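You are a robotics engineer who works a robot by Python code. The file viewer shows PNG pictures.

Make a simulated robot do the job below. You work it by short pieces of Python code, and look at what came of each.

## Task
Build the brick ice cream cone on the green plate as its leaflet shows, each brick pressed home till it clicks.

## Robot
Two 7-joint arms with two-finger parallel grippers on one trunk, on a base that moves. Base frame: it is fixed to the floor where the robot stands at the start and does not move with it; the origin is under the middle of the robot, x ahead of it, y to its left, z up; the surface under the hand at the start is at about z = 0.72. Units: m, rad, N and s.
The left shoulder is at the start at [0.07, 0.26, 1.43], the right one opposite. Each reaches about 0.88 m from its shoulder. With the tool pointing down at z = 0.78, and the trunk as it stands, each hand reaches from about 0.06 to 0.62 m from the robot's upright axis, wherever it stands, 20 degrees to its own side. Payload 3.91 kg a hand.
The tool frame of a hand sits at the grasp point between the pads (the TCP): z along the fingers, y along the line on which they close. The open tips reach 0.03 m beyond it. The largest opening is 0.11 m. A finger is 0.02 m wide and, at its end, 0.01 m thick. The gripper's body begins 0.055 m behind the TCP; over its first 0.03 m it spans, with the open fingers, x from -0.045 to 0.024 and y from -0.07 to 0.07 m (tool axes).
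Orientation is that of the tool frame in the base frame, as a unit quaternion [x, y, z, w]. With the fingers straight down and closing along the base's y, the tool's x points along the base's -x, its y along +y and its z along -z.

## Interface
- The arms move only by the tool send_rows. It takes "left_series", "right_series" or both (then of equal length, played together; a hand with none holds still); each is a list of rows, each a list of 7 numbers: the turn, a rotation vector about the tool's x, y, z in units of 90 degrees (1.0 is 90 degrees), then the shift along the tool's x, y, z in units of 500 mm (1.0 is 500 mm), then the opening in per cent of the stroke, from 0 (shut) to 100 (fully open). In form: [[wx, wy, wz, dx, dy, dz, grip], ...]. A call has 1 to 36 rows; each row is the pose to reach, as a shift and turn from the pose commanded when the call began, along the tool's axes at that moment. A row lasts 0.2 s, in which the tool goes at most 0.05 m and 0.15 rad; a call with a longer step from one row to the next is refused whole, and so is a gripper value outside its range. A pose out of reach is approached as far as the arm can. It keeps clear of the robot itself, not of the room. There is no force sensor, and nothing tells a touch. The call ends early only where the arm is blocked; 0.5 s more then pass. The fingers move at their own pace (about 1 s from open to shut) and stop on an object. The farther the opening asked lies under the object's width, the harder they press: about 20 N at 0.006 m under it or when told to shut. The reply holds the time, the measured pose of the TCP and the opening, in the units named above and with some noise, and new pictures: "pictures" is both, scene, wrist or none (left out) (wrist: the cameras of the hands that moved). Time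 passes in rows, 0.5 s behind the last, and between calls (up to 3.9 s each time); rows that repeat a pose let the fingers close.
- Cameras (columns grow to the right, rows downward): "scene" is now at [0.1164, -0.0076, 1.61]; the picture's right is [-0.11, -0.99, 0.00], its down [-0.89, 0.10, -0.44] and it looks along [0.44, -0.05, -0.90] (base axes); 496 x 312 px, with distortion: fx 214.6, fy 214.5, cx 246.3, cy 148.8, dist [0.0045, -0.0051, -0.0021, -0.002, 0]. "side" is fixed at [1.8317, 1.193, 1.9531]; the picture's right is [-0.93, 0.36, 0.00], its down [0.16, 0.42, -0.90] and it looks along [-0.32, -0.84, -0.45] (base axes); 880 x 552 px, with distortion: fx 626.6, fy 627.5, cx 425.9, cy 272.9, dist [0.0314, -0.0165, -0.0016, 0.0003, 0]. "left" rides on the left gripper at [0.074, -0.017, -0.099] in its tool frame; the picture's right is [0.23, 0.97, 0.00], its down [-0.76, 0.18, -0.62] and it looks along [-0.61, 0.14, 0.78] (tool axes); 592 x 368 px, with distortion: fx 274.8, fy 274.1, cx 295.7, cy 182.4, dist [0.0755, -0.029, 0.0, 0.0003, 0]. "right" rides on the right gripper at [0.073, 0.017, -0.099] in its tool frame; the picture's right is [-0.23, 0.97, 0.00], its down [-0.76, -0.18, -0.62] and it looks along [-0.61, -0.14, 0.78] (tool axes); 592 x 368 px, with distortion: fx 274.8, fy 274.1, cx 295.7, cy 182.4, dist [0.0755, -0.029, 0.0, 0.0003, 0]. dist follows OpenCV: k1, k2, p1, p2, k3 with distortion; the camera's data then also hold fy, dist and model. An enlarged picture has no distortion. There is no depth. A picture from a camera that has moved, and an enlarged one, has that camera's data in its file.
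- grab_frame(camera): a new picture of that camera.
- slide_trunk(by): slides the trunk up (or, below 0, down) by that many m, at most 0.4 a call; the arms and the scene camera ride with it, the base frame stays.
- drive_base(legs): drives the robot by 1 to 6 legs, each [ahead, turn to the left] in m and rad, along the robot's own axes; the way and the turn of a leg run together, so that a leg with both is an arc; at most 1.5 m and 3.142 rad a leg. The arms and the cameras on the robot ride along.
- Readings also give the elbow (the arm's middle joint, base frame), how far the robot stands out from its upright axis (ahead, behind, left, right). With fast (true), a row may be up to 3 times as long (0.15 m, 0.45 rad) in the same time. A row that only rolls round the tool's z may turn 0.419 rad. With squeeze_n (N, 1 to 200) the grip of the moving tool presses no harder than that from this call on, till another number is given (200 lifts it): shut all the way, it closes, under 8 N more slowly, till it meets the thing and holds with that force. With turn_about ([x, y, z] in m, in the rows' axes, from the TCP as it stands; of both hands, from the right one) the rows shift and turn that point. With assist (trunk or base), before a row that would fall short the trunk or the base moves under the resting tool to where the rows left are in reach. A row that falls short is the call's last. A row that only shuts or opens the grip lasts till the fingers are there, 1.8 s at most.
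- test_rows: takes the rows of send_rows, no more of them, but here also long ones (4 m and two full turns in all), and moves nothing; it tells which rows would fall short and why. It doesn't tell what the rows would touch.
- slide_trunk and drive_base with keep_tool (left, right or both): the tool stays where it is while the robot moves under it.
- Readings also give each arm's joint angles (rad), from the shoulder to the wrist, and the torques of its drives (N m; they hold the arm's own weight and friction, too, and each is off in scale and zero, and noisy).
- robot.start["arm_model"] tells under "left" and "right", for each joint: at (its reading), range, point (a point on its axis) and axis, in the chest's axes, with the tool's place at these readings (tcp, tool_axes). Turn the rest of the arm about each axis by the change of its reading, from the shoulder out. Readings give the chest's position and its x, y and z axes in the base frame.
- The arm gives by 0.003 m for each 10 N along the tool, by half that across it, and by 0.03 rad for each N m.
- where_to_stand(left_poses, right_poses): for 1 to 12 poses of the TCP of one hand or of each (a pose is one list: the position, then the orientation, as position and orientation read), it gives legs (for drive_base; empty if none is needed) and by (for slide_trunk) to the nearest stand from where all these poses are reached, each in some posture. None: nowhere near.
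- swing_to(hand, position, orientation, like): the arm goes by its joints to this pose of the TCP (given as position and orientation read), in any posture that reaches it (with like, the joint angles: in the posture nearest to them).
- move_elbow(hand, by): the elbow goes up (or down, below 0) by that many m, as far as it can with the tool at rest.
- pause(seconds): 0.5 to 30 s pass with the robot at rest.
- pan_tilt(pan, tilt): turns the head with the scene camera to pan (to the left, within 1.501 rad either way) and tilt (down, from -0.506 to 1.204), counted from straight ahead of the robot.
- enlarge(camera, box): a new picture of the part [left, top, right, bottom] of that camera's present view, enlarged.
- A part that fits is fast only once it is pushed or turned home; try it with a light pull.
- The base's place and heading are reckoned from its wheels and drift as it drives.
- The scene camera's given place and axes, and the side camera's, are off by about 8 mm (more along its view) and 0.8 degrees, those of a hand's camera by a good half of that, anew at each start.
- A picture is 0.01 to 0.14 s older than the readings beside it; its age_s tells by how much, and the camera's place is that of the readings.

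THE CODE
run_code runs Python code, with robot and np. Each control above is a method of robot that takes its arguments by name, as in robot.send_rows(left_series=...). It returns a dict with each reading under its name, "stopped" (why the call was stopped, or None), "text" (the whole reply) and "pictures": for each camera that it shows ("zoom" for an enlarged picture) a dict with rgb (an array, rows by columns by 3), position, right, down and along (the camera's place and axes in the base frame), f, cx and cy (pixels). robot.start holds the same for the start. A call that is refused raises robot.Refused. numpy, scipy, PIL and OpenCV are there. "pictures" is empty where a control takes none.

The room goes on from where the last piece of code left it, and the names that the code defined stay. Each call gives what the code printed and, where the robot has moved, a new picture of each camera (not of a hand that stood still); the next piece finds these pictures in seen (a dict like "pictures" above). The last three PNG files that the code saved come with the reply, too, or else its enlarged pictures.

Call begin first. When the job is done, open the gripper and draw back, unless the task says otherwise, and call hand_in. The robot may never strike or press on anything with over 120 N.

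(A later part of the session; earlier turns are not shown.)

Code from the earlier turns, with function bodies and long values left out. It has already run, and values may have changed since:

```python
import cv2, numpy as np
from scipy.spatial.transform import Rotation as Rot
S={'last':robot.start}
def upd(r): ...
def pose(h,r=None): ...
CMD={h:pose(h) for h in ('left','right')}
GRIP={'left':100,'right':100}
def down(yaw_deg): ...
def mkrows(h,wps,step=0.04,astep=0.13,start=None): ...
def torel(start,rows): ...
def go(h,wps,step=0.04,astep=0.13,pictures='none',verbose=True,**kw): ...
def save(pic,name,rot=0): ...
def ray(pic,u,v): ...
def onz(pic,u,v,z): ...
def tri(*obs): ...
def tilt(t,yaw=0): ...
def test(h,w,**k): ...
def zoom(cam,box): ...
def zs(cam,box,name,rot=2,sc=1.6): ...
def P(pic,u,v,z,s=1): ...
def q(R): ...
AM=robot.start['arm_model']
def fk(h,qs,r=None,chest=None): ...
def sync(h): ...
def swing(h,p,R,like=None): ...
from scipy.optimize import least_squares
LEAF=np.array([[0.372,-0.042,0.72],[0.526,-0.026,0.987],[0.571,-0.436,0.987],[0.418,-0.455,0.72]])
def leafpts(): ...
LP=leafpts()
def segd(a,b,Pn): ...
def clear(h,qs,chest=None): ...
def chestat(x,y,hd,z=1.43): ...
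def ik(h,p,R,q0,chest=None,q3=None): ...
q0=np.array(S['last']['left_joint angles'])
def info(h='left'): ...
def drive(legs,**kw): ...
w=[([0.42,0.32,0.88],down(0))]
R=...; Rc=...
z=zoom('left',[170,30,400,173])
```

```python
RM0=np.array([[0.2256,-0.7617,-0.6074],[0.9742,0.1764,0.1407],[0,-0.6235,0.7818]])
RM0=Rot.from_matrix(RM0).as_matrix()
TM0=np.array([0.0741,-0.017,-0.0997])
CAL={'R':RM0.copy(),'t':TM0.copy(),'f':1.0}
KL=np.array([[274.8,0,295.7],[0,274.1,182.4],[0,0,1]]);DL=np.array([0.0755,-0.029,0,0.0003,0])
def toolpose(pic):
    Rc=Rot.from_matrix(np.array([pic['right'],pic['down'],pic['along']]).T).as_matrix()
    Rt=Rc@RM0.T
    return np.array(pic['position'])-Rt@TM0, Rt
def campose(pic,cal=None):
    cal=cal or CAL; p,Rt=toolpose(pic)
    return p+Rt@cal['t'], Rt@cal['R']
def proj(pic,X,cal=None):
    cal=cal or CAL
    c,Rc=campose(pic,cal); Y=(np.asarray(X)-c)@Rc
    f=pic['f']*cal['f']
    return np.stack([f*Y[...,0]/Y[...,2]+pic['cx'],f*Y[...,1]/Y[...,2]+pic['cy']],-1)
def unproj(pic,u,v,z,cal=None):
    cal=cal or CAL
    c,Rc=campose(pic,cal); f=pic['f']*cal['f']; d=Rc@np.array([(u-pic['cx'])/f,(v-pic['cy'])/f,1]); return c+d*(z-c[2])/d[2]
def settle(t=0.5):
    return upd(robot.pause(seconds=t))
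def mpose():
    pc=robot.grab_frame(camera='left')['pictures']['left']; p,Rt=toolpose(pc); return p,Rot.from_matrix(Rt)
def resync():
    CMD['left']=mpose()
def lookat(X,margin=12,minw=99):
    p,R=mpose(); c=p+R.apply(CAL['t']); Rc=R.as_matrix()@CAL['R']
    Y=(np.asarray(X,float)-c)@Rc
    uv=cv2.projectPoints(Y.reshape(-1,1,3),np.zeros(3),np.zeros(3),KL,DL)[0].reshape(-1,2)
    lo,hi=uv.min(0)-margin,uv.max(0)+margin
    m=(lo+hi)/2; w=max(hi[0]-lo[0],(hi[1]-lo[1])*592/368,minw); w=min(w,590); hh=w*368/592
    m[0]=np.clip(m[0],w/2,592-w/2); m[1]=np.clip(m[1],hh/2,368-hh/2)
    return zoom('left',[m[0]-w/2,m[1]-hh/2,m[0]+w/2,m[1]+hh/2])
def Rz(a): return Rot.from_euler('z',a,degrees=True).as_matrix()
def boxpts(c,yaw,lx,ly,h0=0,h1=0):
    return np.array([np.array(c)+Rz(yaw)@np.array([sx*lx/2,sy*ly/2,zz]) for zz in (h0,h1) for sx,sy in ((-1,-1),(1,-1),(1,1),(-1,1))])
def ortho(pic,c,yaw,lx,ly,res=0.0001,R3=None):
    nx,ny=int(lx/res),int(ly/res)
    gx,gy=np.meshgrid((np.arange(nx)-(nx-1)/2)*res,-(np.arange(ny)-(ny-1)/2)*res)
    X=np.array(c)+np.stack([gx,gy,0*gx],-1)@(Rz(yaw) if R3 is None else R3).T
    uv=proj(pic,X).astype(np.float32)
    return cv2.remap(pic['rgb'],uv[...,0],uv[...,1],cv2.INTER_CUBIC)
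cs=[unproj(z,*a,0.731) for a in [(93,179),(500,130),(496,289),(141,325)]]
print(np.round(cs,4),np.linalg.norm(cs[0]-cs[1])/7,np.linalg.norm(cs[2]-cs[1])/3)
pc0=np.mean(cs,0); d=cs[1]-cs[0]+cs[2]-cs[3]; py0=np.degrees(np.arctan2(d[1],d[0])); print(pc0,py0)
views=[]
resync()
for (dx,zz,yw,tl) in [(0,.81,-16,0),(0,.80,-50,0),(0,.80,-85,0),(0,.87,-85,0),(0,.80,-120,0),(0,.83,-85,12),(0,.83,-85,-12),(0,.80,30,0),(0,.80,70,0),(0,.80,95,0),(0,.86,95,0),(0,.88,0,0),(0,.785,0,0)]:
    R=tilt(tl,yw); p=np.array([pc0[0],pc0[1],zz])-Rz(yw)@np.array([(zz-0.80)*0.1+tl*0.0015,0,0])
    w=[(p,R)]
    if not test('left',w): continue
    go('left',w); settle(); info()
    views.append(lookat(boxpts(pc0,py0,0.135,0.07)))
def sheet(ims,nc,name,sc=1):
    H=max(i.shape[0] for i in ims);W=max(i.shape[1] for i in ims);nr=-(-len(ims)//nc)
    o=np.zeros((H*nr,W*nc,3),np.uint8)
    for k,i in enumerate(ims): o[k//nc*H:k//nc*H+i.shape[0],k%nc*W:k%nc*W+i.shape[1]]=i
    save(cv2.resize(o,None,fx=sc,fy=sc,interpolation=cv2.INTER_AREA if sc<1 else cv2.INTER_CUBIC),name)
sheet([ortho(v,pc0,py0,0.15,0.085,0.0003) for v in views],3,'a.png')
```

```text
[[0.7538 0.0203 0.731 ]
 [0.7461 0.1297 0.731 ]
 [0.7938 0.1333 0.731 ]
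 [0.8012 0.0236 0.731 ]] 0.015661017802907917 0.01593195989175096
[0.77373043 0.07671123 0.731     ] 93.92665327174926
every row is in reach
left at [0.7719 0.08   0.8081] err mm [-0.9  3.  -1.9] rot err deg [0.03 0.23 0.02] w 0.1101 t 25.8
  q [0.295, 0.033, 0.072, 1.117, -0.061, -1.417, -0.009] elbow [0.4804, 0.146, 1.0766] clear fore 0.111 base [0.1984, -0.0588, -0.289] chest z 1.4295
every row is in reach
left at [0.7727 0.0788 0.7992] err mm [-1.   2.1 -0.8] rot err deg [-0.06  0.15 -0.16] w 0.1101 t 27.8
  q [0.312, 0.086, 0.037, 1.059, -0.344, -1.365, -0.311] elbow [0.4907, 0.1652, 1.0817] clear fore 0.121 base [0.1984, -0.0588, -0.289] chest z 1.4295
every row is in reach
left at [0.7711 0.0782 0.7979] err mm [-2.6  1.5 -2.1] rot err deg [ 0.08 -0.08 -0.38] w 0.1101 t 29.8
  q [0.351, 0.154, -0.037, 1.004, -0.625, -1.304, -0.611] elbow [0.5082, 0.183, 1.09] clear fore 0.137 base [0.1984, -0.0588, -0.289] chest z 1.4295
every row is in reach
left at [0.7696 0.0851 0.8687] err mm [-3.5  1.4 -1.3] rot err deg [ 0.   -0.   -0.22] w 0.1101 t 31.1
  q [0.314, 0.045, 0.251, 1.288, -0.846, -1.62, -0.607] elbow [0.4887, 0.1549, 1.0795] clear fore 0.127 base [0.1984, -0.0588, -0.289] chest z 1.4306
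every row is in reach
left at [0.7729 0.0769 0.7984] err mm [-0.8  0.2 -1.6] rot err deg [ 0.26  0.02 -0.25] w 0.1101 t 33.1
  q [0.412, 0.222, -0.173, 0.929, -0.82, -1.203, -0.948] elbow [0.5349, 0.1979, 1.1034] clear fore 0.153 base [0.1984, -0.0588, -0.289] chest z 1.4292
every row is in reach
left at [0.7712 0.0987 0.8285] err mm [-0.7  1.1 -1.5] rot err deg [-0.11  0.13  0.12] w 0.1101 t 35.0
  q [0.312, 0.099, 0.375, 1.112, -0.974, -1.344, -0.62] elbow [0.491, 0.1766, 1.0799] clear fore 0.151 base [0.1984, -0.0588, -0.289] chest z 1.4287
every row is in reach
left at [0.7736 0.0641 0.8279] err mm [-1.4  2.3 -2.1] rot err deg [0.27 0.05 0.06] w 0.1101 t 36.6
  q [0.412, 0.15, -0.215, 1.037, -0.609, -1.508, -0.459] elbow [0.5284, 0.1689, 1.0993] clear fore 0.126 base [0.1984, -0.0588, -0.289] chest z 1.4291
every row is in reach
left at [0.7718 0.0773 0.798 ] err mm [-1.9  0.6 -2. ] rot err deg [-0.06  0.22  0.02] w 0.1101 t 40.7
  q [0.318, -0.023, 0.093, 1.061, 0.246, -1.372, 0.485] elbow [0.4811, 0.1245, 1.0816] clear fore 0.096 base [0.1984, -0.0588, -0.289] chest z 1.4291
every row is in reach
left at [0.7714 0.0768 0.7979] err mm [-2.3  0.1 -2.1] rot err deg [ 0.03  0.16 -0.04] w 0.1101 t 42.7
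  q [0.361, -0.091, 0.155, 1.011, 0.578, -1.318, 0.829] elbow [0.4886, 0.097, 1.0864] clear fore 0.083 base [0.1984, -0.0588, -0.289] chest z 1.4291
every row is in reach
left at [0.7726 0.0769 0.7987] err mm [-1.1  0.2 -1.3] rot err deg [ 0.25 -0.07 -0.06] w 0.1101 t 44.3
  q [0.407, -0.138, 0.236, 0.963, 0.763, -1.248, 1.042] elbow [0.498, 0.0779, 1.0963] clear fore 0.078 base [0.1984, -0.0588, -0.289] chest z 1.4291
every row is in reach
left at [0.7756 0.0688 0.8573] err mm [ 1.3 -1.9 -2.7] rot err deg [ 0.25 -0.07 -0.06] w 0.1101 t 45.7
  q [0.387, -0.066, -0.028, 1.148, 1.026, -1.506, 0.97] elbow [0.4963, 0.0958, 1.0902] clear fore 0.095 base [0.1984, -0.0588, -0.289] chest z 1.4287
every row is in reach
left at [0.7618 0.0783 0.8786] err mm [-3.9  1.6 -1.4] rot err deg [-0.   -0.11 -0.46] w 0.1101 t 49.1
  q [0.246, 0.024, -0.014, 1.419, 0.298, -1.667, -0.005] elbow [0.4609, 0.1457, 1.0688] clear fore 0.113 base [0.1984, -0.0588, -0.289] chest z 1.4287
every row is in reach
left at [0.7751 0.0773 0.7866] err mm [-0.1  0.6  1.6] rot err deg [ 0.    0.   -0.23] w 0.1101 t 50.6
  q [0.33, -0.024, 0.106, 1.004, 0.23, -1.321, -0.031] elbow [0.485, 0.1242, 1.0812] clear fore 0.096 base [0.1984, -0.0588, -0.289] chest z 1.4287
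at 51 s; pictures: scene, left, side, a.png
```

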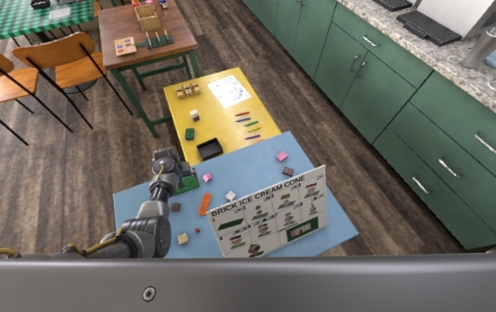

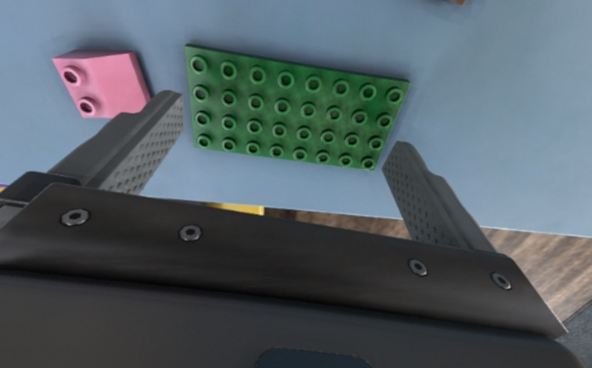

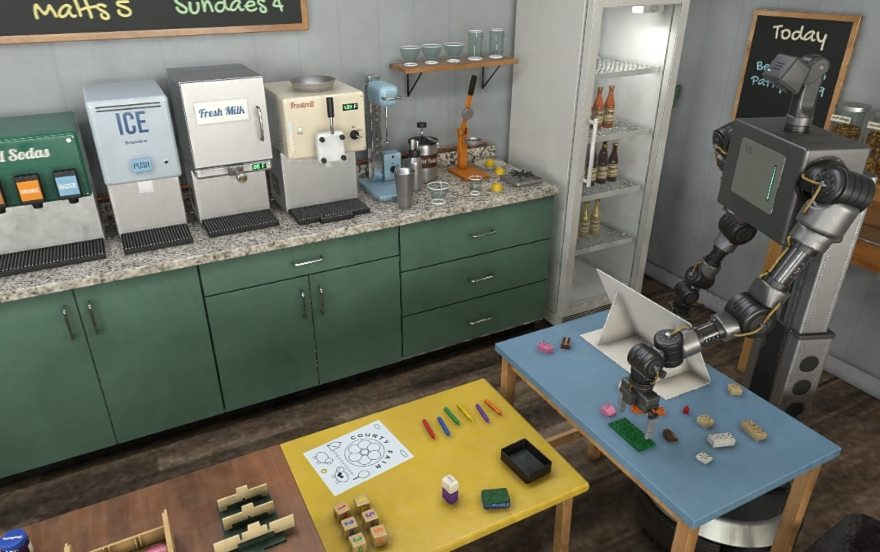

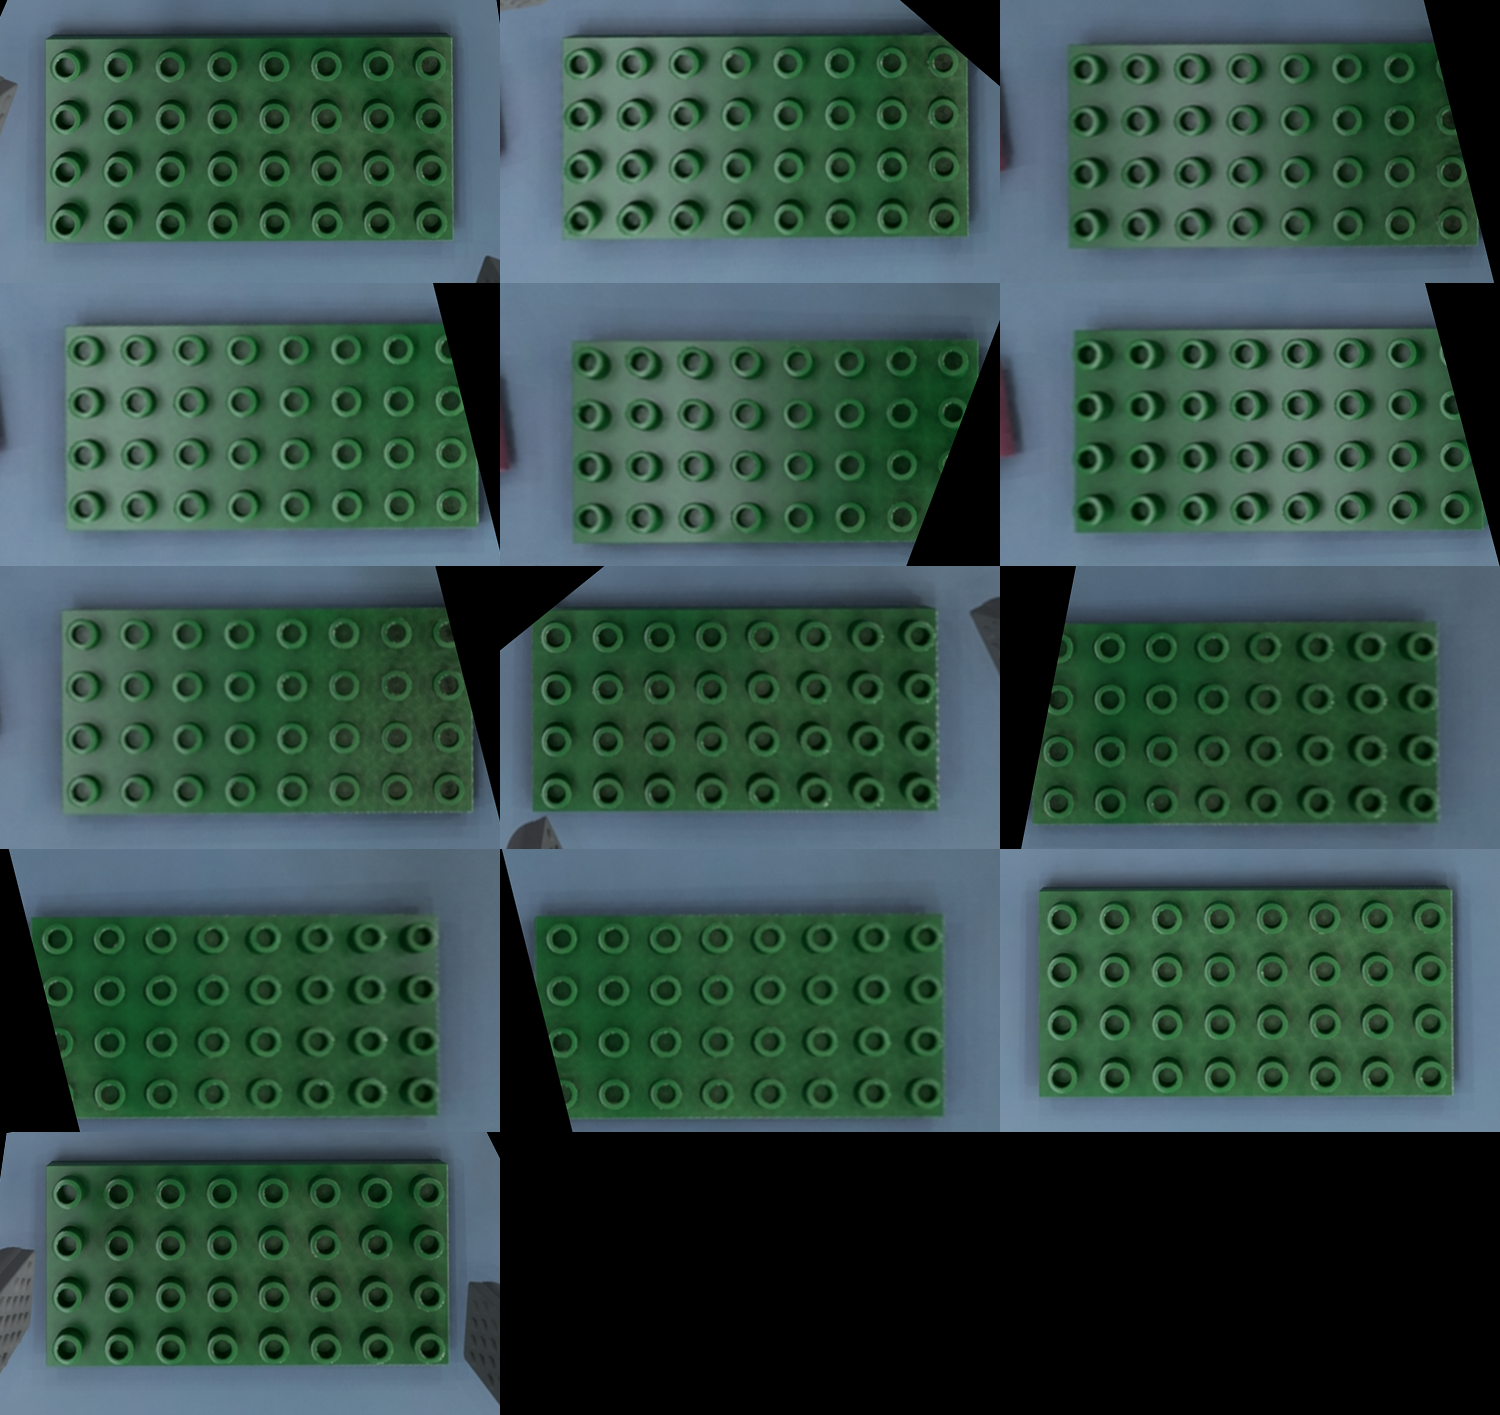

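```python
from scipy import ndimage as ndi
def ringscore(img,res,ri=0.0029,ro=0.0046):
    g=cv2.GaussianBlur(img.astype(np.float32).mean(2),(0,0),0.00015/res)
    g=np.log(g+8)
    gx=cv2.Sobel(g,cv2.CV_32F,1,0,ksize=3)/8/res*1e-3;gy=cv2.Sobel(g,cv2.CV_32F,0,1,ksize=3)/8/res*1e-3
    m=np.hypot(gx,gy); k=1/np.sqrt(m+0.05); gx*=k;gy*=k
    n=int(0.006/res); X,Y=np.meshgrid(np.arange(-n,n+1)*res,np.arange(-n,n+1)*res); r=np.hypot(X,Y)+1e-9
    s=0.00022
    wi=np.exp(-(r-ri)**2/2/s/s);wo=np.exp(-(r-ro)**2/2/s/s); w=wi/wi.sum()-wo/wo.sum()
    return cv2.filter2D(gx,-1,(w*X/r).astype(np.float32))+cv2.filter2D(gy,-1,(w*Y/r).astype(np.float32))
def peak(sc,x,y,rad):
    x0,y0=int(round(x-rad)),int(round(y-rad)); n=int(2*rad)+1
    if x0<1 or y0<1 or x0+n>=sc.shape[1] or y0+n>=sc.shape[0]: return None
    s=sc[y0:y0+n,x0:x0+n]; j,i=np.unravel_index(s.argmax(),s.shape); i+=x0;j+=y0
    def sub(a,b,c): 
        d=a-2*b+c
        return float(np.clip(0.5*(a-c)/d,-1,1)) if d<0 else 0
    return i+sub(*sc[j,i-1:i+2]),j+sub(*sc[j-1:j+2,i]),sc[j,i]
def grid(nx,ny,pitch=0.016):
    return np.array([[(i-(nx-1)/2)*pitch,(j-(ny-1)/2)*pitch,0] for j in range(ny) for i in range(nx)])
def findstuds(pic,c,yaw,G,search=0.007,local=0.0012,res=0.00015,R3=None,dbg=False):
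    lx=np.abs(G[:,0]).max()*2+0.02+2*search; ly=np.abs(G[:,1]).max()*2+0.02+2*search
    im=ortho(pic,c,yaw,lx,ly,res,R3); sc=ringscore(im,res); ny,nx=sc.shape
    valid=cv2.erode((im.max(2)>0).astype(np.uint8),cv2.getStructuringElement(cv2.MORPH_ELLIPSE,(int(0.0108/res),)*2))>0
    sc=sc*valid
    px=G[:,0]/res+(nx-1)/2; pyy=-G[:,1]/res+(ny-1)/2; n=int(search/res)
    scs=cv2.GaussianBlur(ndi.maximum_filter(sc,size=5),(0,0),1.5)
    acc=sum(scs[int(round(b))-n:int(round(b))+n+1,int(round(a))-n:int(round(a))+n+1] for a,b in zip(px,pyy))
    j,i=np.unravel_index(acc.argmax(),acc.shape); out=[]
    Rm=Rz(yaw) if R3 is None else R3
    for k,(a,b) in enumerate(zip(px,pyy)):
        pk=peak(sc,a+i-n,b+j-n,local/res)
        if pk is None or pk[2]<=0.02 or not valid[int(b+j-n),int(a+i-n)]: continue
        X=np.array(c)+Rm@np.array([(pk[0]-(nx-1)/2)*res,-(pk[1]-(ny-1)/2)*res,0])
        out.append((k,proj(pic,X),pk[2],X))
        if dbg:
            for rr in (0.0029,0.0046): cv2.circle(im,(int(pk[0]*16),int(pk[1]*16)),int(rr/res*16),(255,255,0),1,cv2.LINE_AA,4)
    return (out,im) if dbg else out
G84=grid(8,4)
obs=[findstuds(v,pc0,py0,grid(8,4,0.0157),search=0.0085) for v in views]
print([len(o) for o in obs],[round(float(np.median([a[2] for a in o])),2) for o in obs])
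def mkcal(x,f=1.0): return {'R':RM0@Rot.from_rotvec(x[:3]).as_matrix(),'t':TM0+x[3:6],'f':f}
def bundle(views,obs,freef=False,freep=True):
    def f(x):
        cal=mkcal(x,1+x[13]*freef); Rp=Rz(x[9])@Rot.from_rotvec([x[10],x[11],0]).as_matrix(); e=[]
        X=x[6:9]+(G84*(1+x[12]*freep))@Rp.T
        for v,o in zip(views,obs):
            ks=[a[0] for a in o]; uv=np.array([a[1] for a in o]); c,_=campose(v,cal)
            e.append(((proj(v,X[ks],cal)-uv)*np.linalg.norm(X[ks]-c,axis=1)[:,None]/v['f']*1000).ravel())
        return np.concatenate(e)
    x0=np.r_[np.zeros(6),pc0,py0,0,0,0,0]
    s=least_squares(f,x0,loss='soft_l1',f_scale=0.2,x_scale=np.r_[[.01]*3,[.003]*6,1,.01,.01,.01,.01])
    print('rot deg',np.degrees(s.x[:3]).round(3),'t mm',(s.x[3:6]*1000).round(2),'plate',s.x[6:9].round(4),s.x[9].round(2),np.degrees(s.x[10:12]).round(2),'pitch',16*(1+s.x[12]*freep),'f',s.x[13],'rms',np.sqrt(np.mean(s.fun**2)))
    k=0
    for o in obs:
        e=s.fun[k:k+2*len(o)].reshape(-1,2);k+=2*len(o);print(e.mean(0).round(2),e.std(0).round(2),end=' | ')
    print();return s
s=bundle(views,obs)
CAL=mkcal(s.x); pc1=s.x[6:9];py1=s.x[9]
obs=[findstuds(v,pc1,py1,G84*(1+s.x[12]),search=0.002) for v in views]
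s=bundle(views,obs);s2=bundle(views,obs,True);s3=bundle(views,obs,False,False)
o,im=findstuds(views[-1],pc1,py1,G84,search=0.002,dbg=True);save(im,'a.png')
o,im=findstuds(views[2],pc1,py1,G84,search=0.002,dbg=True);save(im,'b.png')
```

```text
[32, 32, 29, 30, 29, 29, 30, 32, 29, 29, 30, 32, 32] [1.63, 1.36, 1.1, 1.19, 0.95, 1.07, 1.35, 1.52, 1.52, 1.52, 1.46, 1.61, 1.62]
rot deg [ 0.53   0.943 -0.723] t mm [-4.71  0.56 -2.17] plate [0.7784 0.0788 0.7286] 95.3 [0.19 0.15] pitch 15.968354732547297 f 0.0 rms 0.520812541269345
[ 0.7  -1.38] [0.07 0.12] | [-0.39  0.02] [0.06 0.12] | [ 0.09 -0.23] [0.14 0.16] | [0.14 0.77] [0.06 0.08] | [ 0.05 -0.33] [0.08 0.09] | [-0.77  0.04] [0.1  0.09] | [0.12 0.15] [0.07 0.09] | [0.81 0.31] [0.08 0.1 ] | [-0.25 -0.51] [0.1  0.11] | [0.11 0.39] [0.06 0.09] | [-0.13 -0.  ] [0.16 0.26] | [-0.03 -0.92] [0.12 0.1 ] | [-0.46  0.52] [0.09 0.11] | 
rot deg [ 0.497  0.932 -0.681] t mm [-4.49  0.51 -2.18] plate [0.7784 0.0788 0.7283] 95.25 [0.14 0.15] pitch 15.989337811363258 f 0.0 rms 0.5228864831144392
[ 0.72 -1.39] [0.07 0.13] | [-0.38  0.02] [0.06 0.14] | [ 0.1  -0.22] [0.14 0.13] | [0.13 0.74] [0.06 0.05] | [ 0.05 -0.3 ] [0.07 0.08] | [-0.78  0.04] [0.08 0.05] | [0.11 0.15] [0.07 0.08] | [0.83 0.31] [0.1  0.12] | [-0.24 -0.51] [0.09 0.1 ] | [0.11 0.41] [0.06 0.11] | [-0.15  0.  ] [0.16 0.25] | [-0.02 -0.94] [0.12 0.1 ] | [-0.43  0.51] [0.09 0.12] | 
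rot deg [ 0.124  1.014 -0.793] t mm [-4.72  0.44 -0.57] plate [0.7784 0.0788 0.7281] 95.4 [0.06 0.14] pitch 16.135654213534746 f -0.018108689289556463 rms 0.5110993212327949
[ 0.73 -1.32] [0.09 0.13] | [-0.34  0.01] [0.08 0.16] | [ 0.11 -0.24] [0.12 0.15] | [0.13 0.79] [0.08 0.1 ] | [ 0.04 -0.32] [0.1  0.14] | [-0.74  0.05] [0.07 0.07] | [0.12 0.16] [0.08 0.06] | [0.75 0.3 ] [0.12 0.16] | [-0.27 -0.57] [0.13 0.18] | [0.12 0.34] [0.06 0.13] | [-0.14 -0.01] [0.14 0.28] | [-0.03 -0.83] [0.19 0.11] | [-0.46  0.53] [0.13 0.12] | 
rot deg [ 0.49   0.939 -0.692] t mm [-4.43  0.48 -2.28] plate [0.7784 0.0788 0.7283] 95.26 [0.14 0.15] pitch 16.0 f 0.0 rms 0.5227754458008748
[ 0.72 -1.39] [0.07 0.13] | [-0.38  0.02] [0.06 0.14] | [ 0.1  -0.22] [0.14 0.13] | [0.14 0.74] [0.06 0.05] | [ 0.05 -0.3 ] [0.07 0.08] | [-0.78  0.04] [0.08 0.05] | [0.11 0.16] [0.07 0.08] | [0.83 0.31] [0.1  0.12] | [-0.24 -0.51] [0.09 0.09] | [0.11 0.41] [0.06 0.12] | [-0.15  0.  ] [0.16 0.25] | [-0.02 -0.94] [0.11 0.1 ] | [-0.43  0.51] [0.09 0.12] |
at 51 s; pictures: a.png, b.png
```

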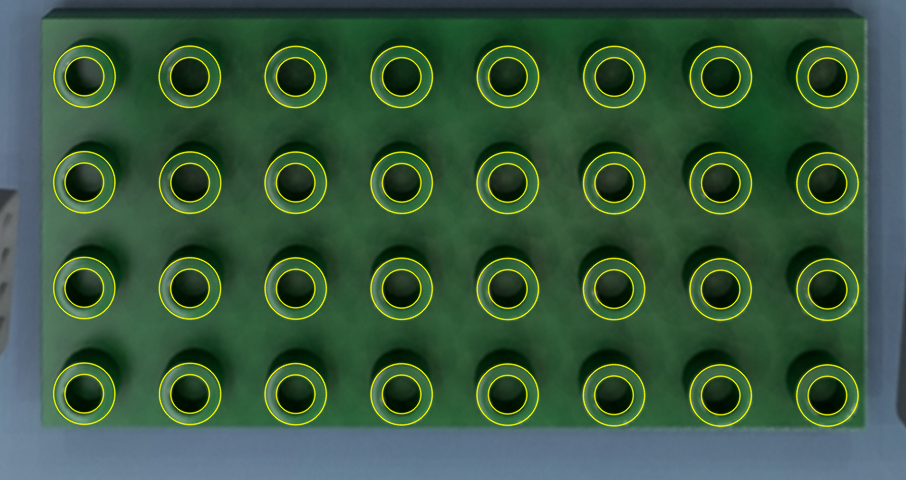

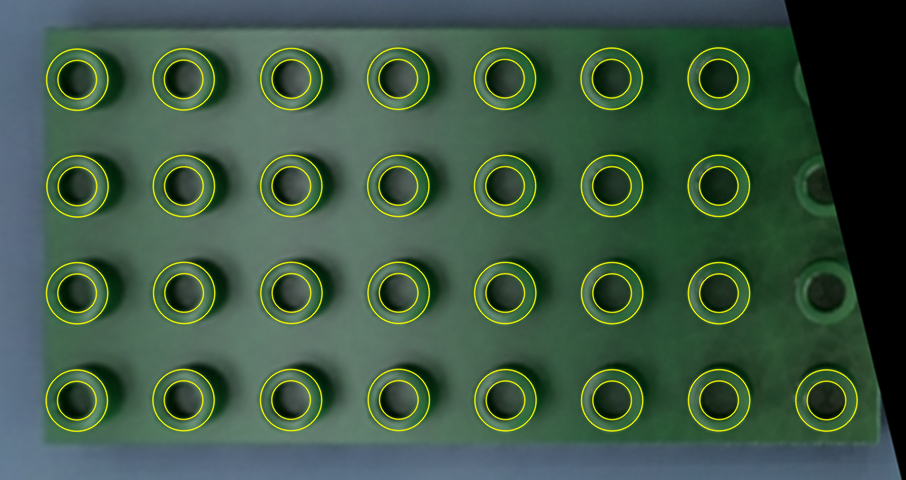

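```python
def bundle2(views,obs,x0):
    n=len(views)
    def f(x):
        cal=mkcal(x); Rp=Rz(x[9])@Rot.from_rotvec([x[10],x[11],0]).as_matrix(); X=x[6:9]+G84@Rp.T; e=[x[10:12]/0.002]
        for i,(v,o) in enumerate(zip(views,obs)):
            d=x[12+6*i:18+6*i]; Rd=Rot.from_rotvec(d[:3]).as_matrix()
            ci={'R':Rd@cal['R'],'t':Rd@cal['t']+d[3:],'f':1.}
            ks=[a[0] for a in o]; uv=np.array([a[1] for a in o]); c,_=campose(v,ci)
            e.append(((proj(v,X[ks],ci)-uv)*np.linalg.norm(X[ks]-c,axis=1)[:,None]/v['f']/0.00015).ravel())
            e.append(d[:3]/0.002);e.append(d[3:]/0.0005)
        return np.concatenate(e)
    s=least_squares(f,np.r_[x0[:12],np.zeros(6*n)],loss='soft_l1',f_scale=2,x_scale='jac')
    sd=np.sqrt(np.diag(np.linalg.inv(s.jac.T@s.jac)))
    print('rot',np.degrees(s.x[:3]).round(3),np.degrees(sd[:3]).round(2),'t',(s.x[3:6]*1e3).round(2),(sd[3:6]*1e3).round(2),'plate',s.x[6:10].round(4),np.degrees(s.x[10:12]).round(2))
    d=s.x[12:].reshape(-1,6);print('per view sd',np.degrees(d[:,:3].std(0)).round(2),(d[:,3:].std(0)*1e3).round(2))
    return s
sb=bundle2(views,obs,s3.x); CAL=mkcal(sb.x); PLc=sb.x[6:9].copy(); PLyaw=sb.x[9]
LEAF+=np.array([0.010,0.008,0]);LP=leafpts()
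def mv(w,**k):
    rows=mkrows('left',w,step=0.1,astep=0.3)
    t=robot.test_rows(left_series=torel(CMD['left'],rows))['text']
    if 'every row is in reach' not in t: raise RuntimeError(t)
    S['stopped']=False
    r=go('left',w,**k); info()
    if S['stopped']: raise RuntimeError('stopped')
    return r
mv([([0.76,0.10,0.85],down(-10)),([0.66,0.17,0.87],down(-60)),([0.57,0.17,0.87],down(-85))]); settle()
zz=zoom('left',[0,0,592,368])
```

```text
rot [ 0.483  0.209 -0.209] [0.06 0.51 0.63] t [-3.92  2.47 -1.09] [0.33 1.08 1.81] plate [7.78500e-01 7.88000e-02 7.27200e-01 9.44932e+01] [ 0.08 -0.04]
per view sd [0.04 0.04 0.03] [0.43 0.38 0.67]
left at [0.5682 0.1708 0.8688] err mm [-1.8  0.8 -1.2] rot err deg [ 0.01 -0.16 -0.22] w 0.1101 t 54.1
  q [-0.244, -0.183, 0.478, 1.969, -0.442, -1.676, -1.269] elbow [0.2629, 0.1366, 1.0589] clear wrist 0.121 base [0.1984, -0.0588, -0.289] chest z 1.4289
at 55 s; pictures: scene, left, side, 135_zoom.png
```

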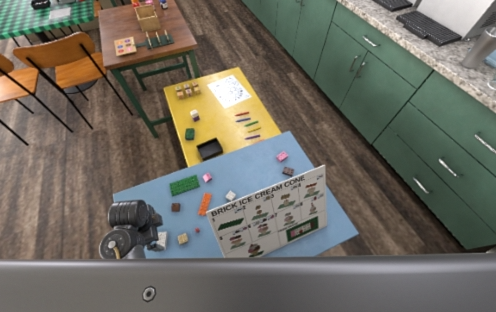

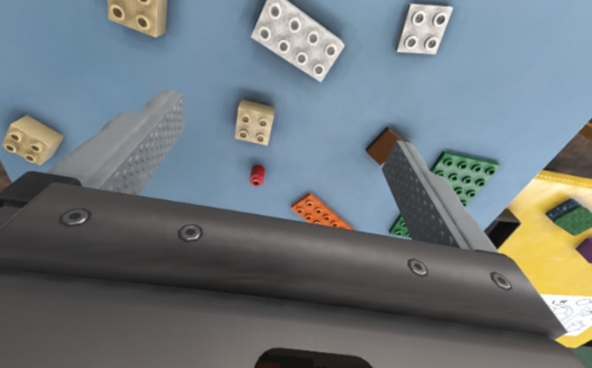

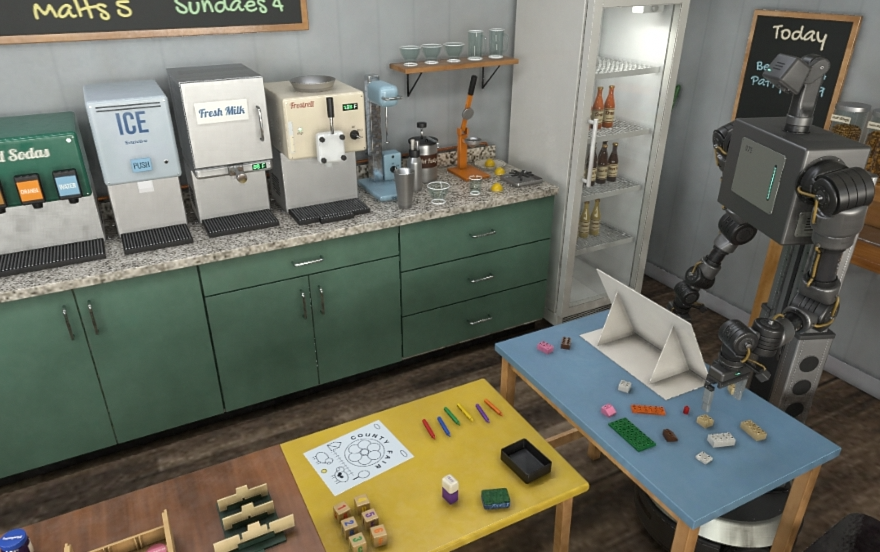

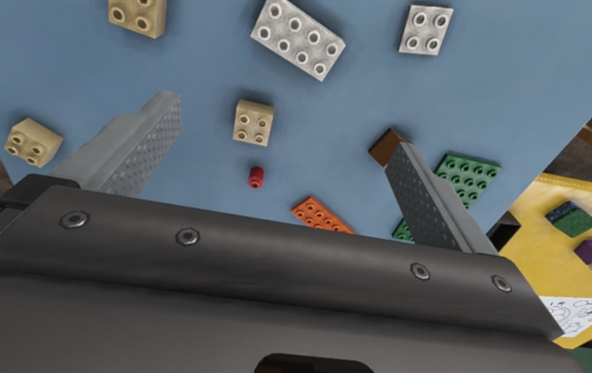

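```python
def fitpose(obsl,G,c,yaw,tiltsd=0.003,zprior=None,R3=None):
    # obsl: list of (pic,obs); returns centre (stud-top plane), R
    R0=Rz(yaw) if R3 is None else R3
    def f(x):
        X=x[:3]+G@(R0@Rot.from_rotvec(x[3:]).as_matrix()).T; e=[x[3:5]/tiltsd]
        if zprior: e.append([(x[2]-zprior[0])/zprior[1]])
        for v,o in obsl:
            ks=[a[0] for a in o]; uv=np.array([a[1] for a in o]); cc,_=campose(v)
            e.append(((proj(v,X[ks])-uv)*np.linalg.norm(X[ks]-cc,axis=1)[:,None]/v['f']/0.0001).ravel())
        return np.concatenate(e)
    s=least_squares(f,np.r_[c,0,0,0],loss='soft_l1',f_scale=1.5,x_scale='jac')
    R=R0@Rot.from_rotvec(s.x[3:]).as_matrix()
    return s.x[:3],R,float(np.sqrt(np.mean(s.fun**2)))*0.1
def yawof(R): return float(np.degrees(np.arctan2(R[1,0],R[0,0])))
def locate(pic,c,yaw,G,search=0.005,zprior=None,tiltsd=0.003,name=None,R3=None,local=0.0015):
    R=Rz(yaw) if R3 is None else R3
    for it,(se,lo) in enumerate([(search,local),(0.001,0.0009),(0.0005,0.0006)]):
        o,im=findstuds(pic,c,0,G,search=se,local=lo,R3=R,dbg=True)
        c,R,rms=fitpose([(pic,o)],G,c,0,tiltsd,zprior,R3=R if R3 is not None and it else (R3 if R3 is not None else Rz(yawof(R))))
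    if name: save(im,name)
    return c,R,rms,len(o),im
def rough(pic,a,b,z):
    A,B=unproj(pic,*a,z),unproj(pic,*b,z); d=B-A; return (A+B)/2,float(np.degrees(np.arctan2(d[1],d[0])))
B={}
c,y=rough(zz,(245,121),(260,139),0.74); B['tanA']=(c,y-45)
print(B)
for nm,a,b in [('tanB',(14,150),(43,150)),('w24',(264,33),(319,68)),('wpl',(411,44),(431,45)),('red',(256,182),(257,182))]:
    print(nm,rough(zz,a,b,0.74))
pa=unproj(zz,245,121,.74);pb=unproj(zz,262,123,.74);print(pa,pb,np.degrees(np.arctan2(*(pb-pa)[1::-1])))
ya=np.degrees(np.arctan2(*(pb-pa)[1::-1]))
mv([([c[0],c[1],0.80],down(ya-90))]); settle()
v=lookat(boxpts(c,0,0.05,0.05,-0.025,0))
c,R,rms,n,im=locate(v,c,ya,grid(2,2),name='a.png'); print(c,yawof(R),rms,n)
def drawbox(pic,c,R,lx,ly,h,sc=2,img=None,col=(255,255,0),sh=0.0045,G=None):
    # c: centre of stud-top plane
    im=cv2.resize(pic['rgb'],None,fx=sc,fy=sc,interpolation=cv2.INTER_CUBIC) if img is None else img
    X=boxpts([0,0,0],0,lx,ly,-sh-h,-sh)@R.T+c; uv=((proj(pic,X)+0.5)*sc-0.5)
    for i,j in [(0,1),(1,2),(2,3),(3,0),(4,5),(5,6),(6,7),(7,4),(0,4),(1,5),(2,6),(3,7)]:
        cv2.line(im,tuple(np.int32(uv[i]*16)),tuple(np.int32(uv[j]*16)),col,1,cv2.LINE_AA,4)
    if G is not None:
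        a=np.linspace(0,2*np.pi,40)
        for g in G:
            uv=(proj(pic,(g+0.0046*np.c_[np.cos(a),np.sin(a),0*a])@R.T+c)+0.5)*sc-0.5
            cv2.polylines(im,[np.int32(uv*16)],True,col,1,cv2.LINE_AA,4)
    return im
save(drawbox(v,c,R,0.0318,0.0318,0.0192,G=grid(2,2)),'b.png')
```

```text
{'tanA': (array([0.54993416, 0.11599451, 0.74      ]), -83.20721159257428)}
tanB (array([0.35763954, 0.03099668, 0.74      ]), 18.31526697080294)
w24 (array([0.56331053, 0.18871165, 0.74      ]), -12.367333482571992)
wpl (array([0.65129954, 0.2226117 , 0.74      ]), 15.742199189712586)
red (array([0.5666345 , 0.06081403, 0.74      ]), 18.307335417975107)
[0.54167454 0.12249587 0.74      ] [0.55606286 0.12528496 0.74      ] 10.97040600201991
left at [0.5475 0.1169 0.7986] err mm [-2.4  0.9 -1.4] rot err deg [ 0.09 -0.07 -0.26] w 0.1101 t 55.7
  q [-0.312, 0.03, 0.058, 1.749, -0.316, -1.431, -0.827] elbow [0.2617, 0.2053, 1.0605] clear wrist 0.065 base [0.1984, -0.0588, -0.289] chest z 1.4289
[0.547991   0.11531185 0.73961164] 4.4945053762494025 0.004707185061548394 4
at 56 s; pictures: scene, left, side, a.png, b.png
```

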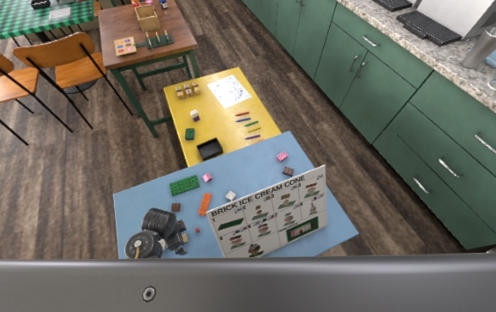

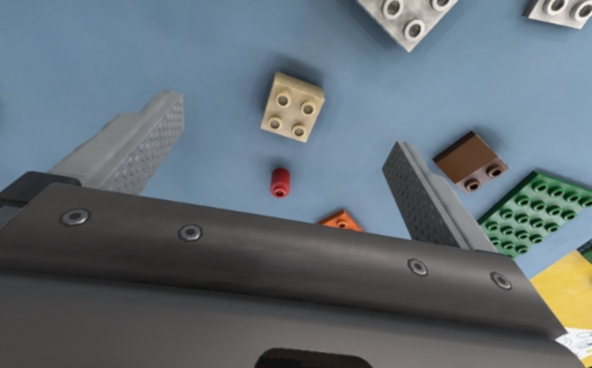

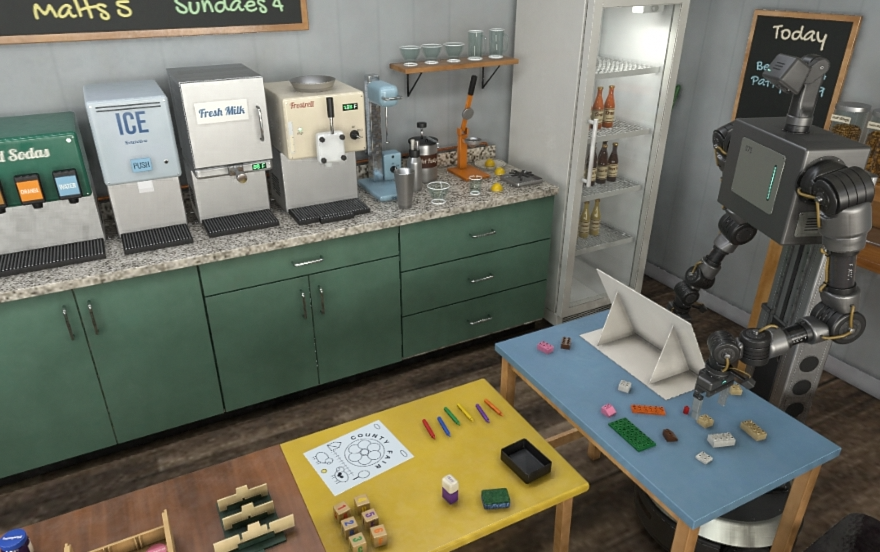

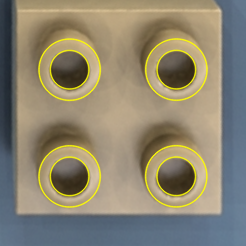

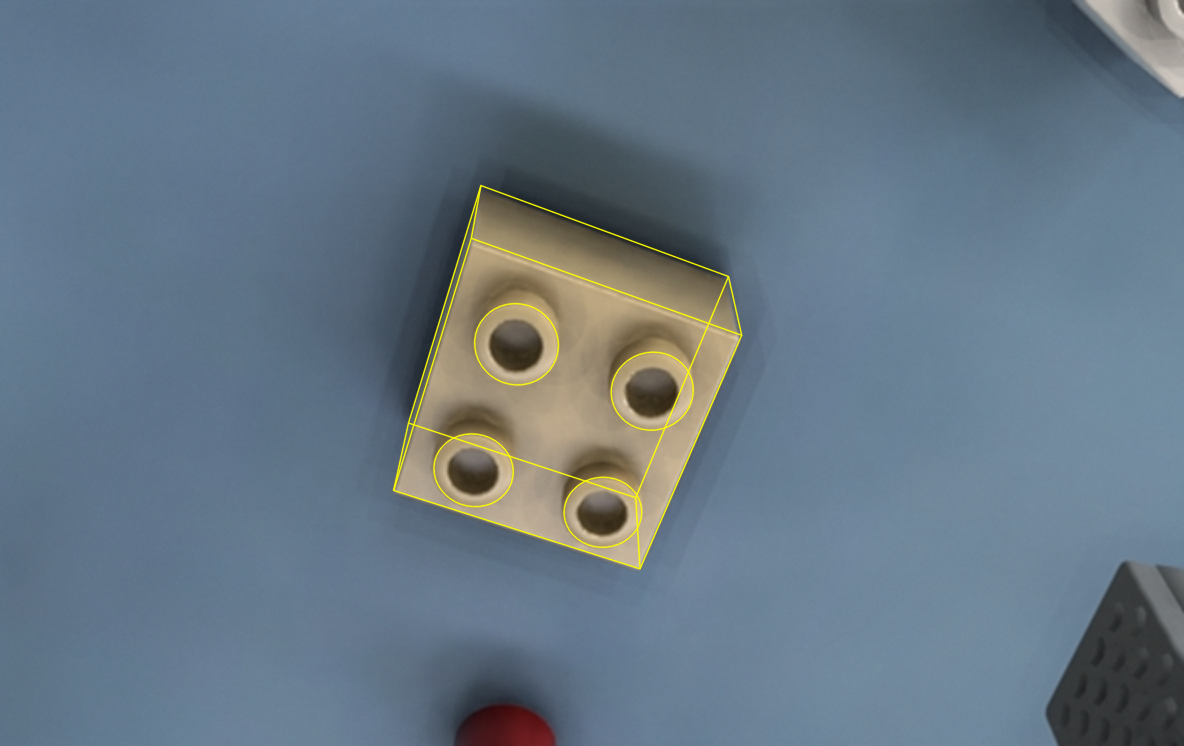

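```python
B['tanA']=(c.copy(),yawof(R))
def grip(g,n=2,**kw):
    GRIP['left']=g
    r=upd(robot.send_rows(left_series=[[0,0,0,0,0,0,float(g)]]*n,pictures='none',**kw)); print('grip',g,'width',r['left_width'],r['stopped']); return r
def toolpts(pic,X):
    p,Rt=toolpose(pic); return p+np.asarray(X)@Rt.T
def drawfing(pic,w,sc=2,img=None):
    im=cv2.resize(pic['rgb'],None,fx=sc,fy=sc,interpolation=cv2.INTER_CUBIC) if img is None else img
    for s in (-1,1):
        X=toolpts(pic,[[.01,s*w/2,-0.02],[.01,s*w/2,.03],[-.01,s*w/2,.03],[-.01,s*w/2,-.02]])
        cv2.polylines(im,[np.int32(((proj(pic,X)+.5)*sc-.5)*16)],False,(255,0,0),1,cv2.LINE_AA,4)
    return im
FV=[]
for g in (100,60,30):
    r=grip(g); r=settle(); w=r['left_width']; p,R_=mpose()
    vs=[lookat(p+R_.apply([[.012,s*w/2,.032],[-.012,s*w/2,.032],[0,s*w/2,0.01]])) for s in (-1,1)]
    FV.append((w,vs))
sheet([drawfing(v,w,1) for w,vs in FV for v in vs],2,'a.png',1.3)
```

```text
grip 100 width 0.1101 None
grip 60 width 0.0659 None
grip 30 width 0.0331 None
at 60 s; pictures: scene, left, side, a.png
```

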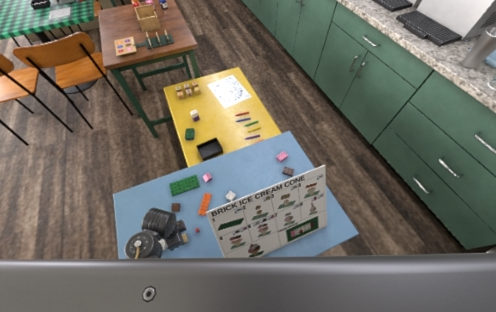

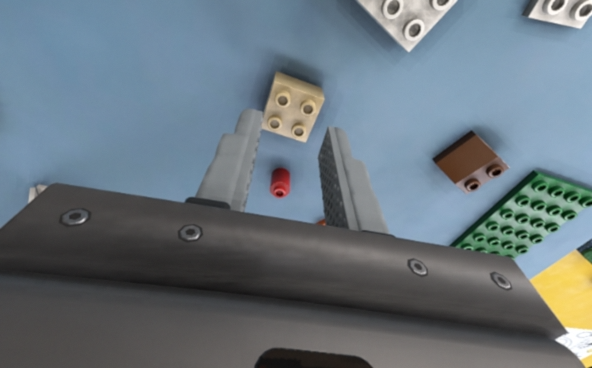

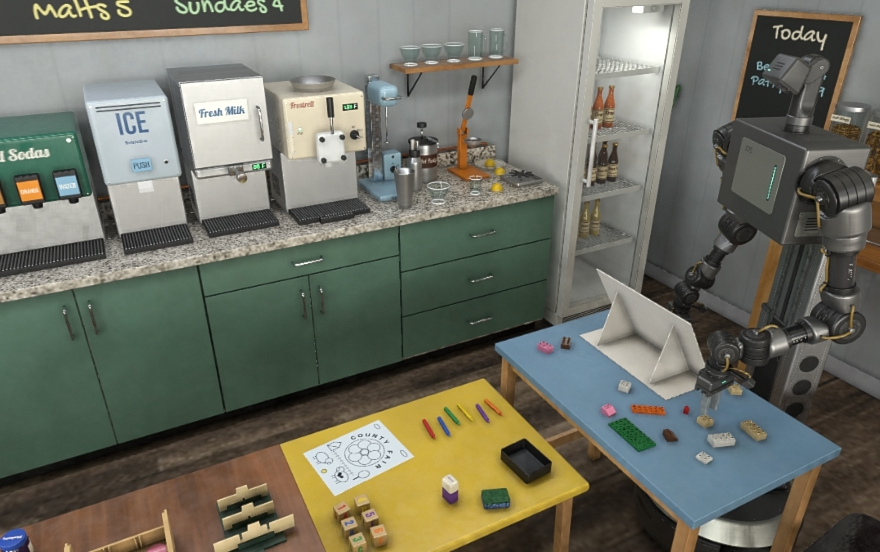

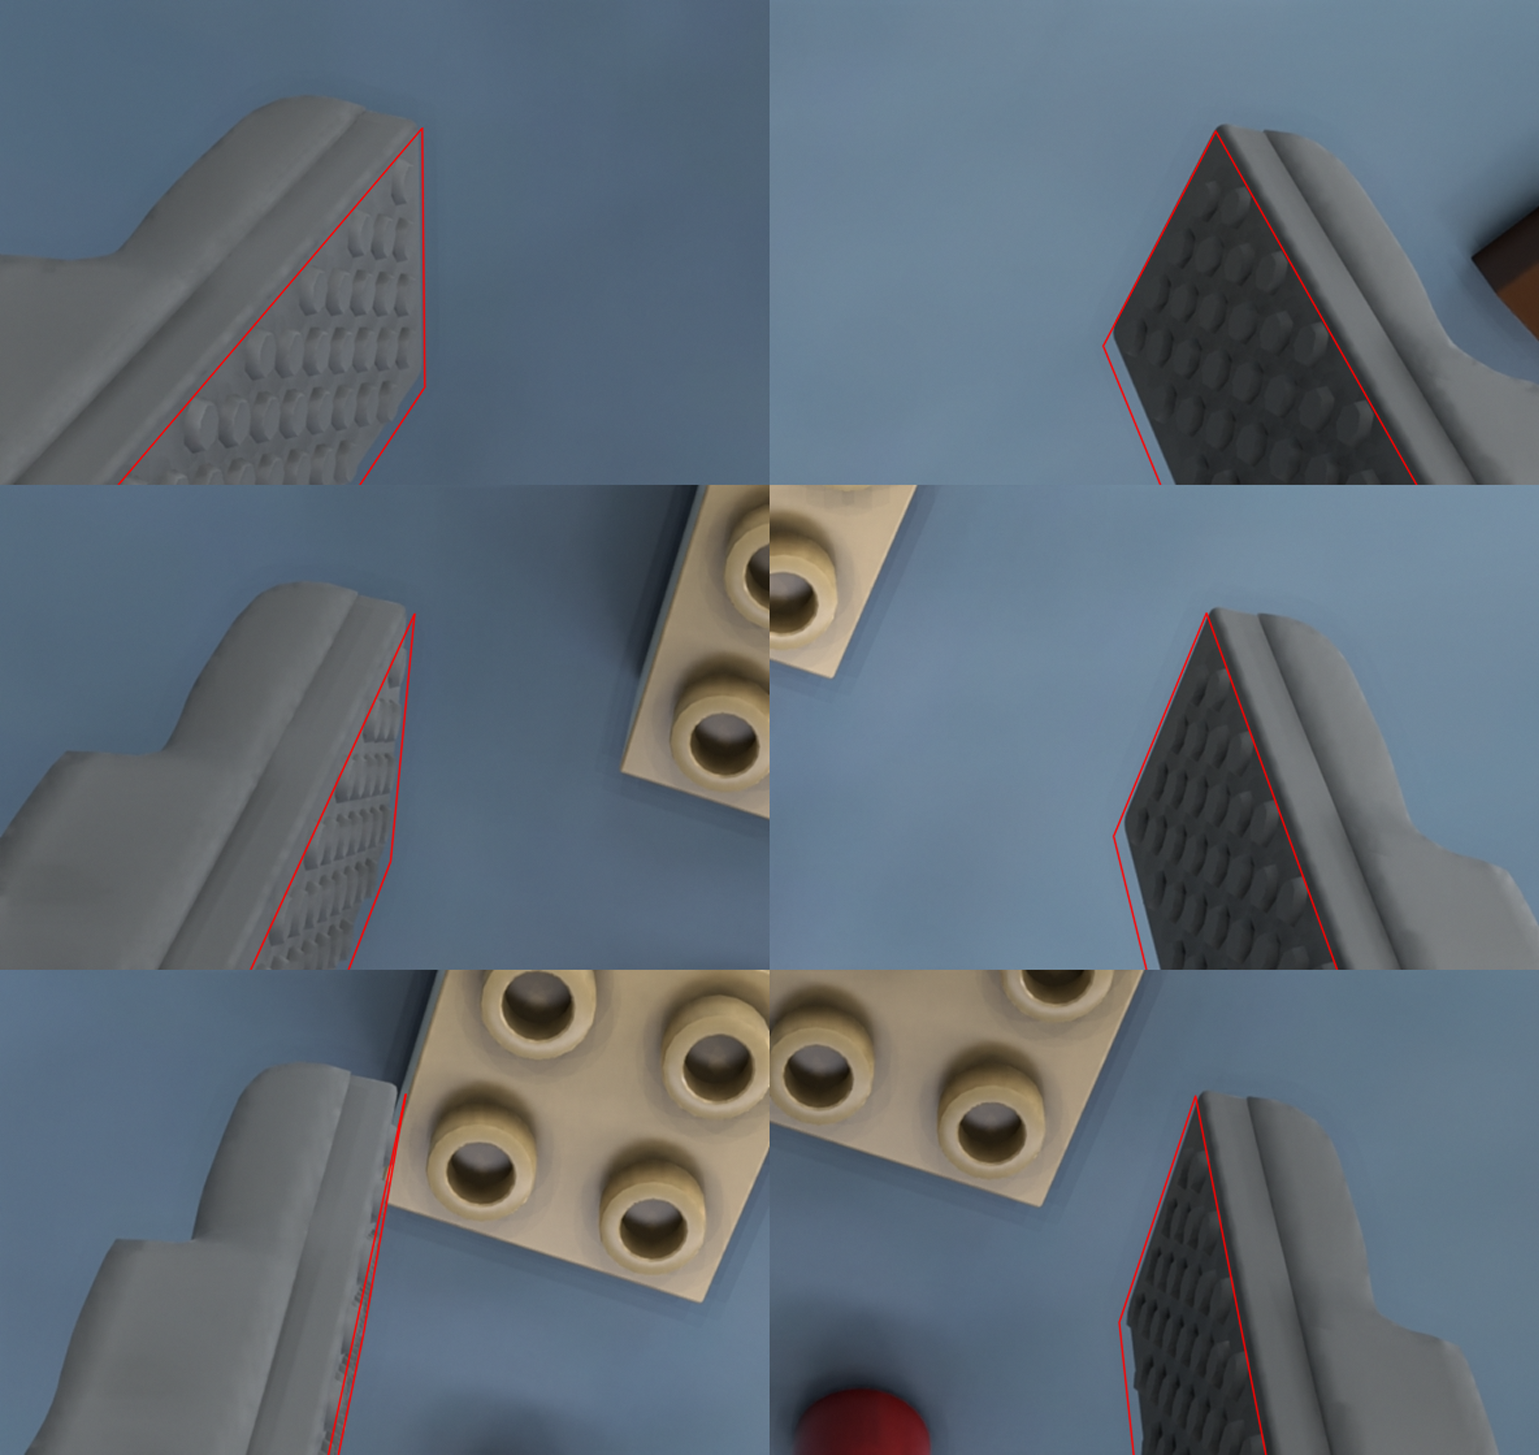

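```python
def intool(pic,c,R):
    p,Rt=toolpose(pic); return Rt.T@(c-p),Rt.T@R
def eul(Rrel):
    # brick axes in tool axes; brick z is -tool z
    return np.degrees(Rot.from_matrix(Rrel@np.diag([-1,1,-1])).as_rotvec()).round(2)
def syncpic(pic):
    p,Rt=toolpose(pic); CMD['left']=(p,Rot.from_matrix(Rt))
c,yb=B['tanA']; yt=yb-90
grip(46)
syncpic(v)
mv([([c[0],c[1],0.775],down(yt))]); settle()
v=lookat(boxpts(c,0,0.05,0.05,-0.025,0))
c,R,rms,n,im=locate(v,c,yt,grid(2,2)); print(c,yawof(R),rms,n); t,Rr=intool(v,c,R); print('in tool',(t*1e3).round(2),eul(Rr))
syncpic(v)
mv([([c[0],c[1],c[2]-0.0237+0.0075+0.03],down(yawof(R)))],step=0.01); settle()
v=lookat(boxpts(c,0,0.06,0.05,-0.025,0))
c,R,rms,n,im=locate(v,c,yt,grid(2,2)); print(c,yawof(R),rms,n); t,Rr=intool(v,c,R); print('in tool',(t*1e3).round(2),eul(Rr))
save(drawbox(v,c,R,0.0318,0.0318,0.0192,G=grid(2,2)),'b.png')
```

```text
grip 46 width 0.051 None
left at [0.5455 0.1164 0.7761] err mm [-2.5  1.1  1.1] rot err deg [ 0.16  0.01 -0.2 ] w 0.051 t 61.9
  q [-0.297, 0.073, 0.009, 1.67, -0.34, -1.361, -0.859] elbow [0.2708, 0.2225, 1.059] clear wrist 0.066 base [0.1984, -0.0588, -0.289] chest z 1.4296
[0.54758114 0.11673428 0.7413447 ] -85.69016821200242 0.048963751063678285 4
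in tool [ 0.19  1.17 35.25] [ 0.04 -0.27  0.23]
left at [0.5496 0.1155 0.7566] err mm [ 2.  -1.2  1.5] rot err deg [-0.25  0.07 -0.26] w 0.051 t 63.4
  q [-0.272, 0.089, -0.012, 1.58, -0.328, -1.292, -0.859] elbow [0.2828, 0.223, 1.0597] clear wrist 0.071 base [0.1984, -0.0588, -0.289] chest z 1.4296
[0.54700426 0.11665857 0.74063294] -85.6922847084072 0.07059441065413341 4
in tool [ 0.77 -1.27 13.55] [-0.12  0.36 -0.22]
at 64 s; pictures: scene, left, side, b.png
```

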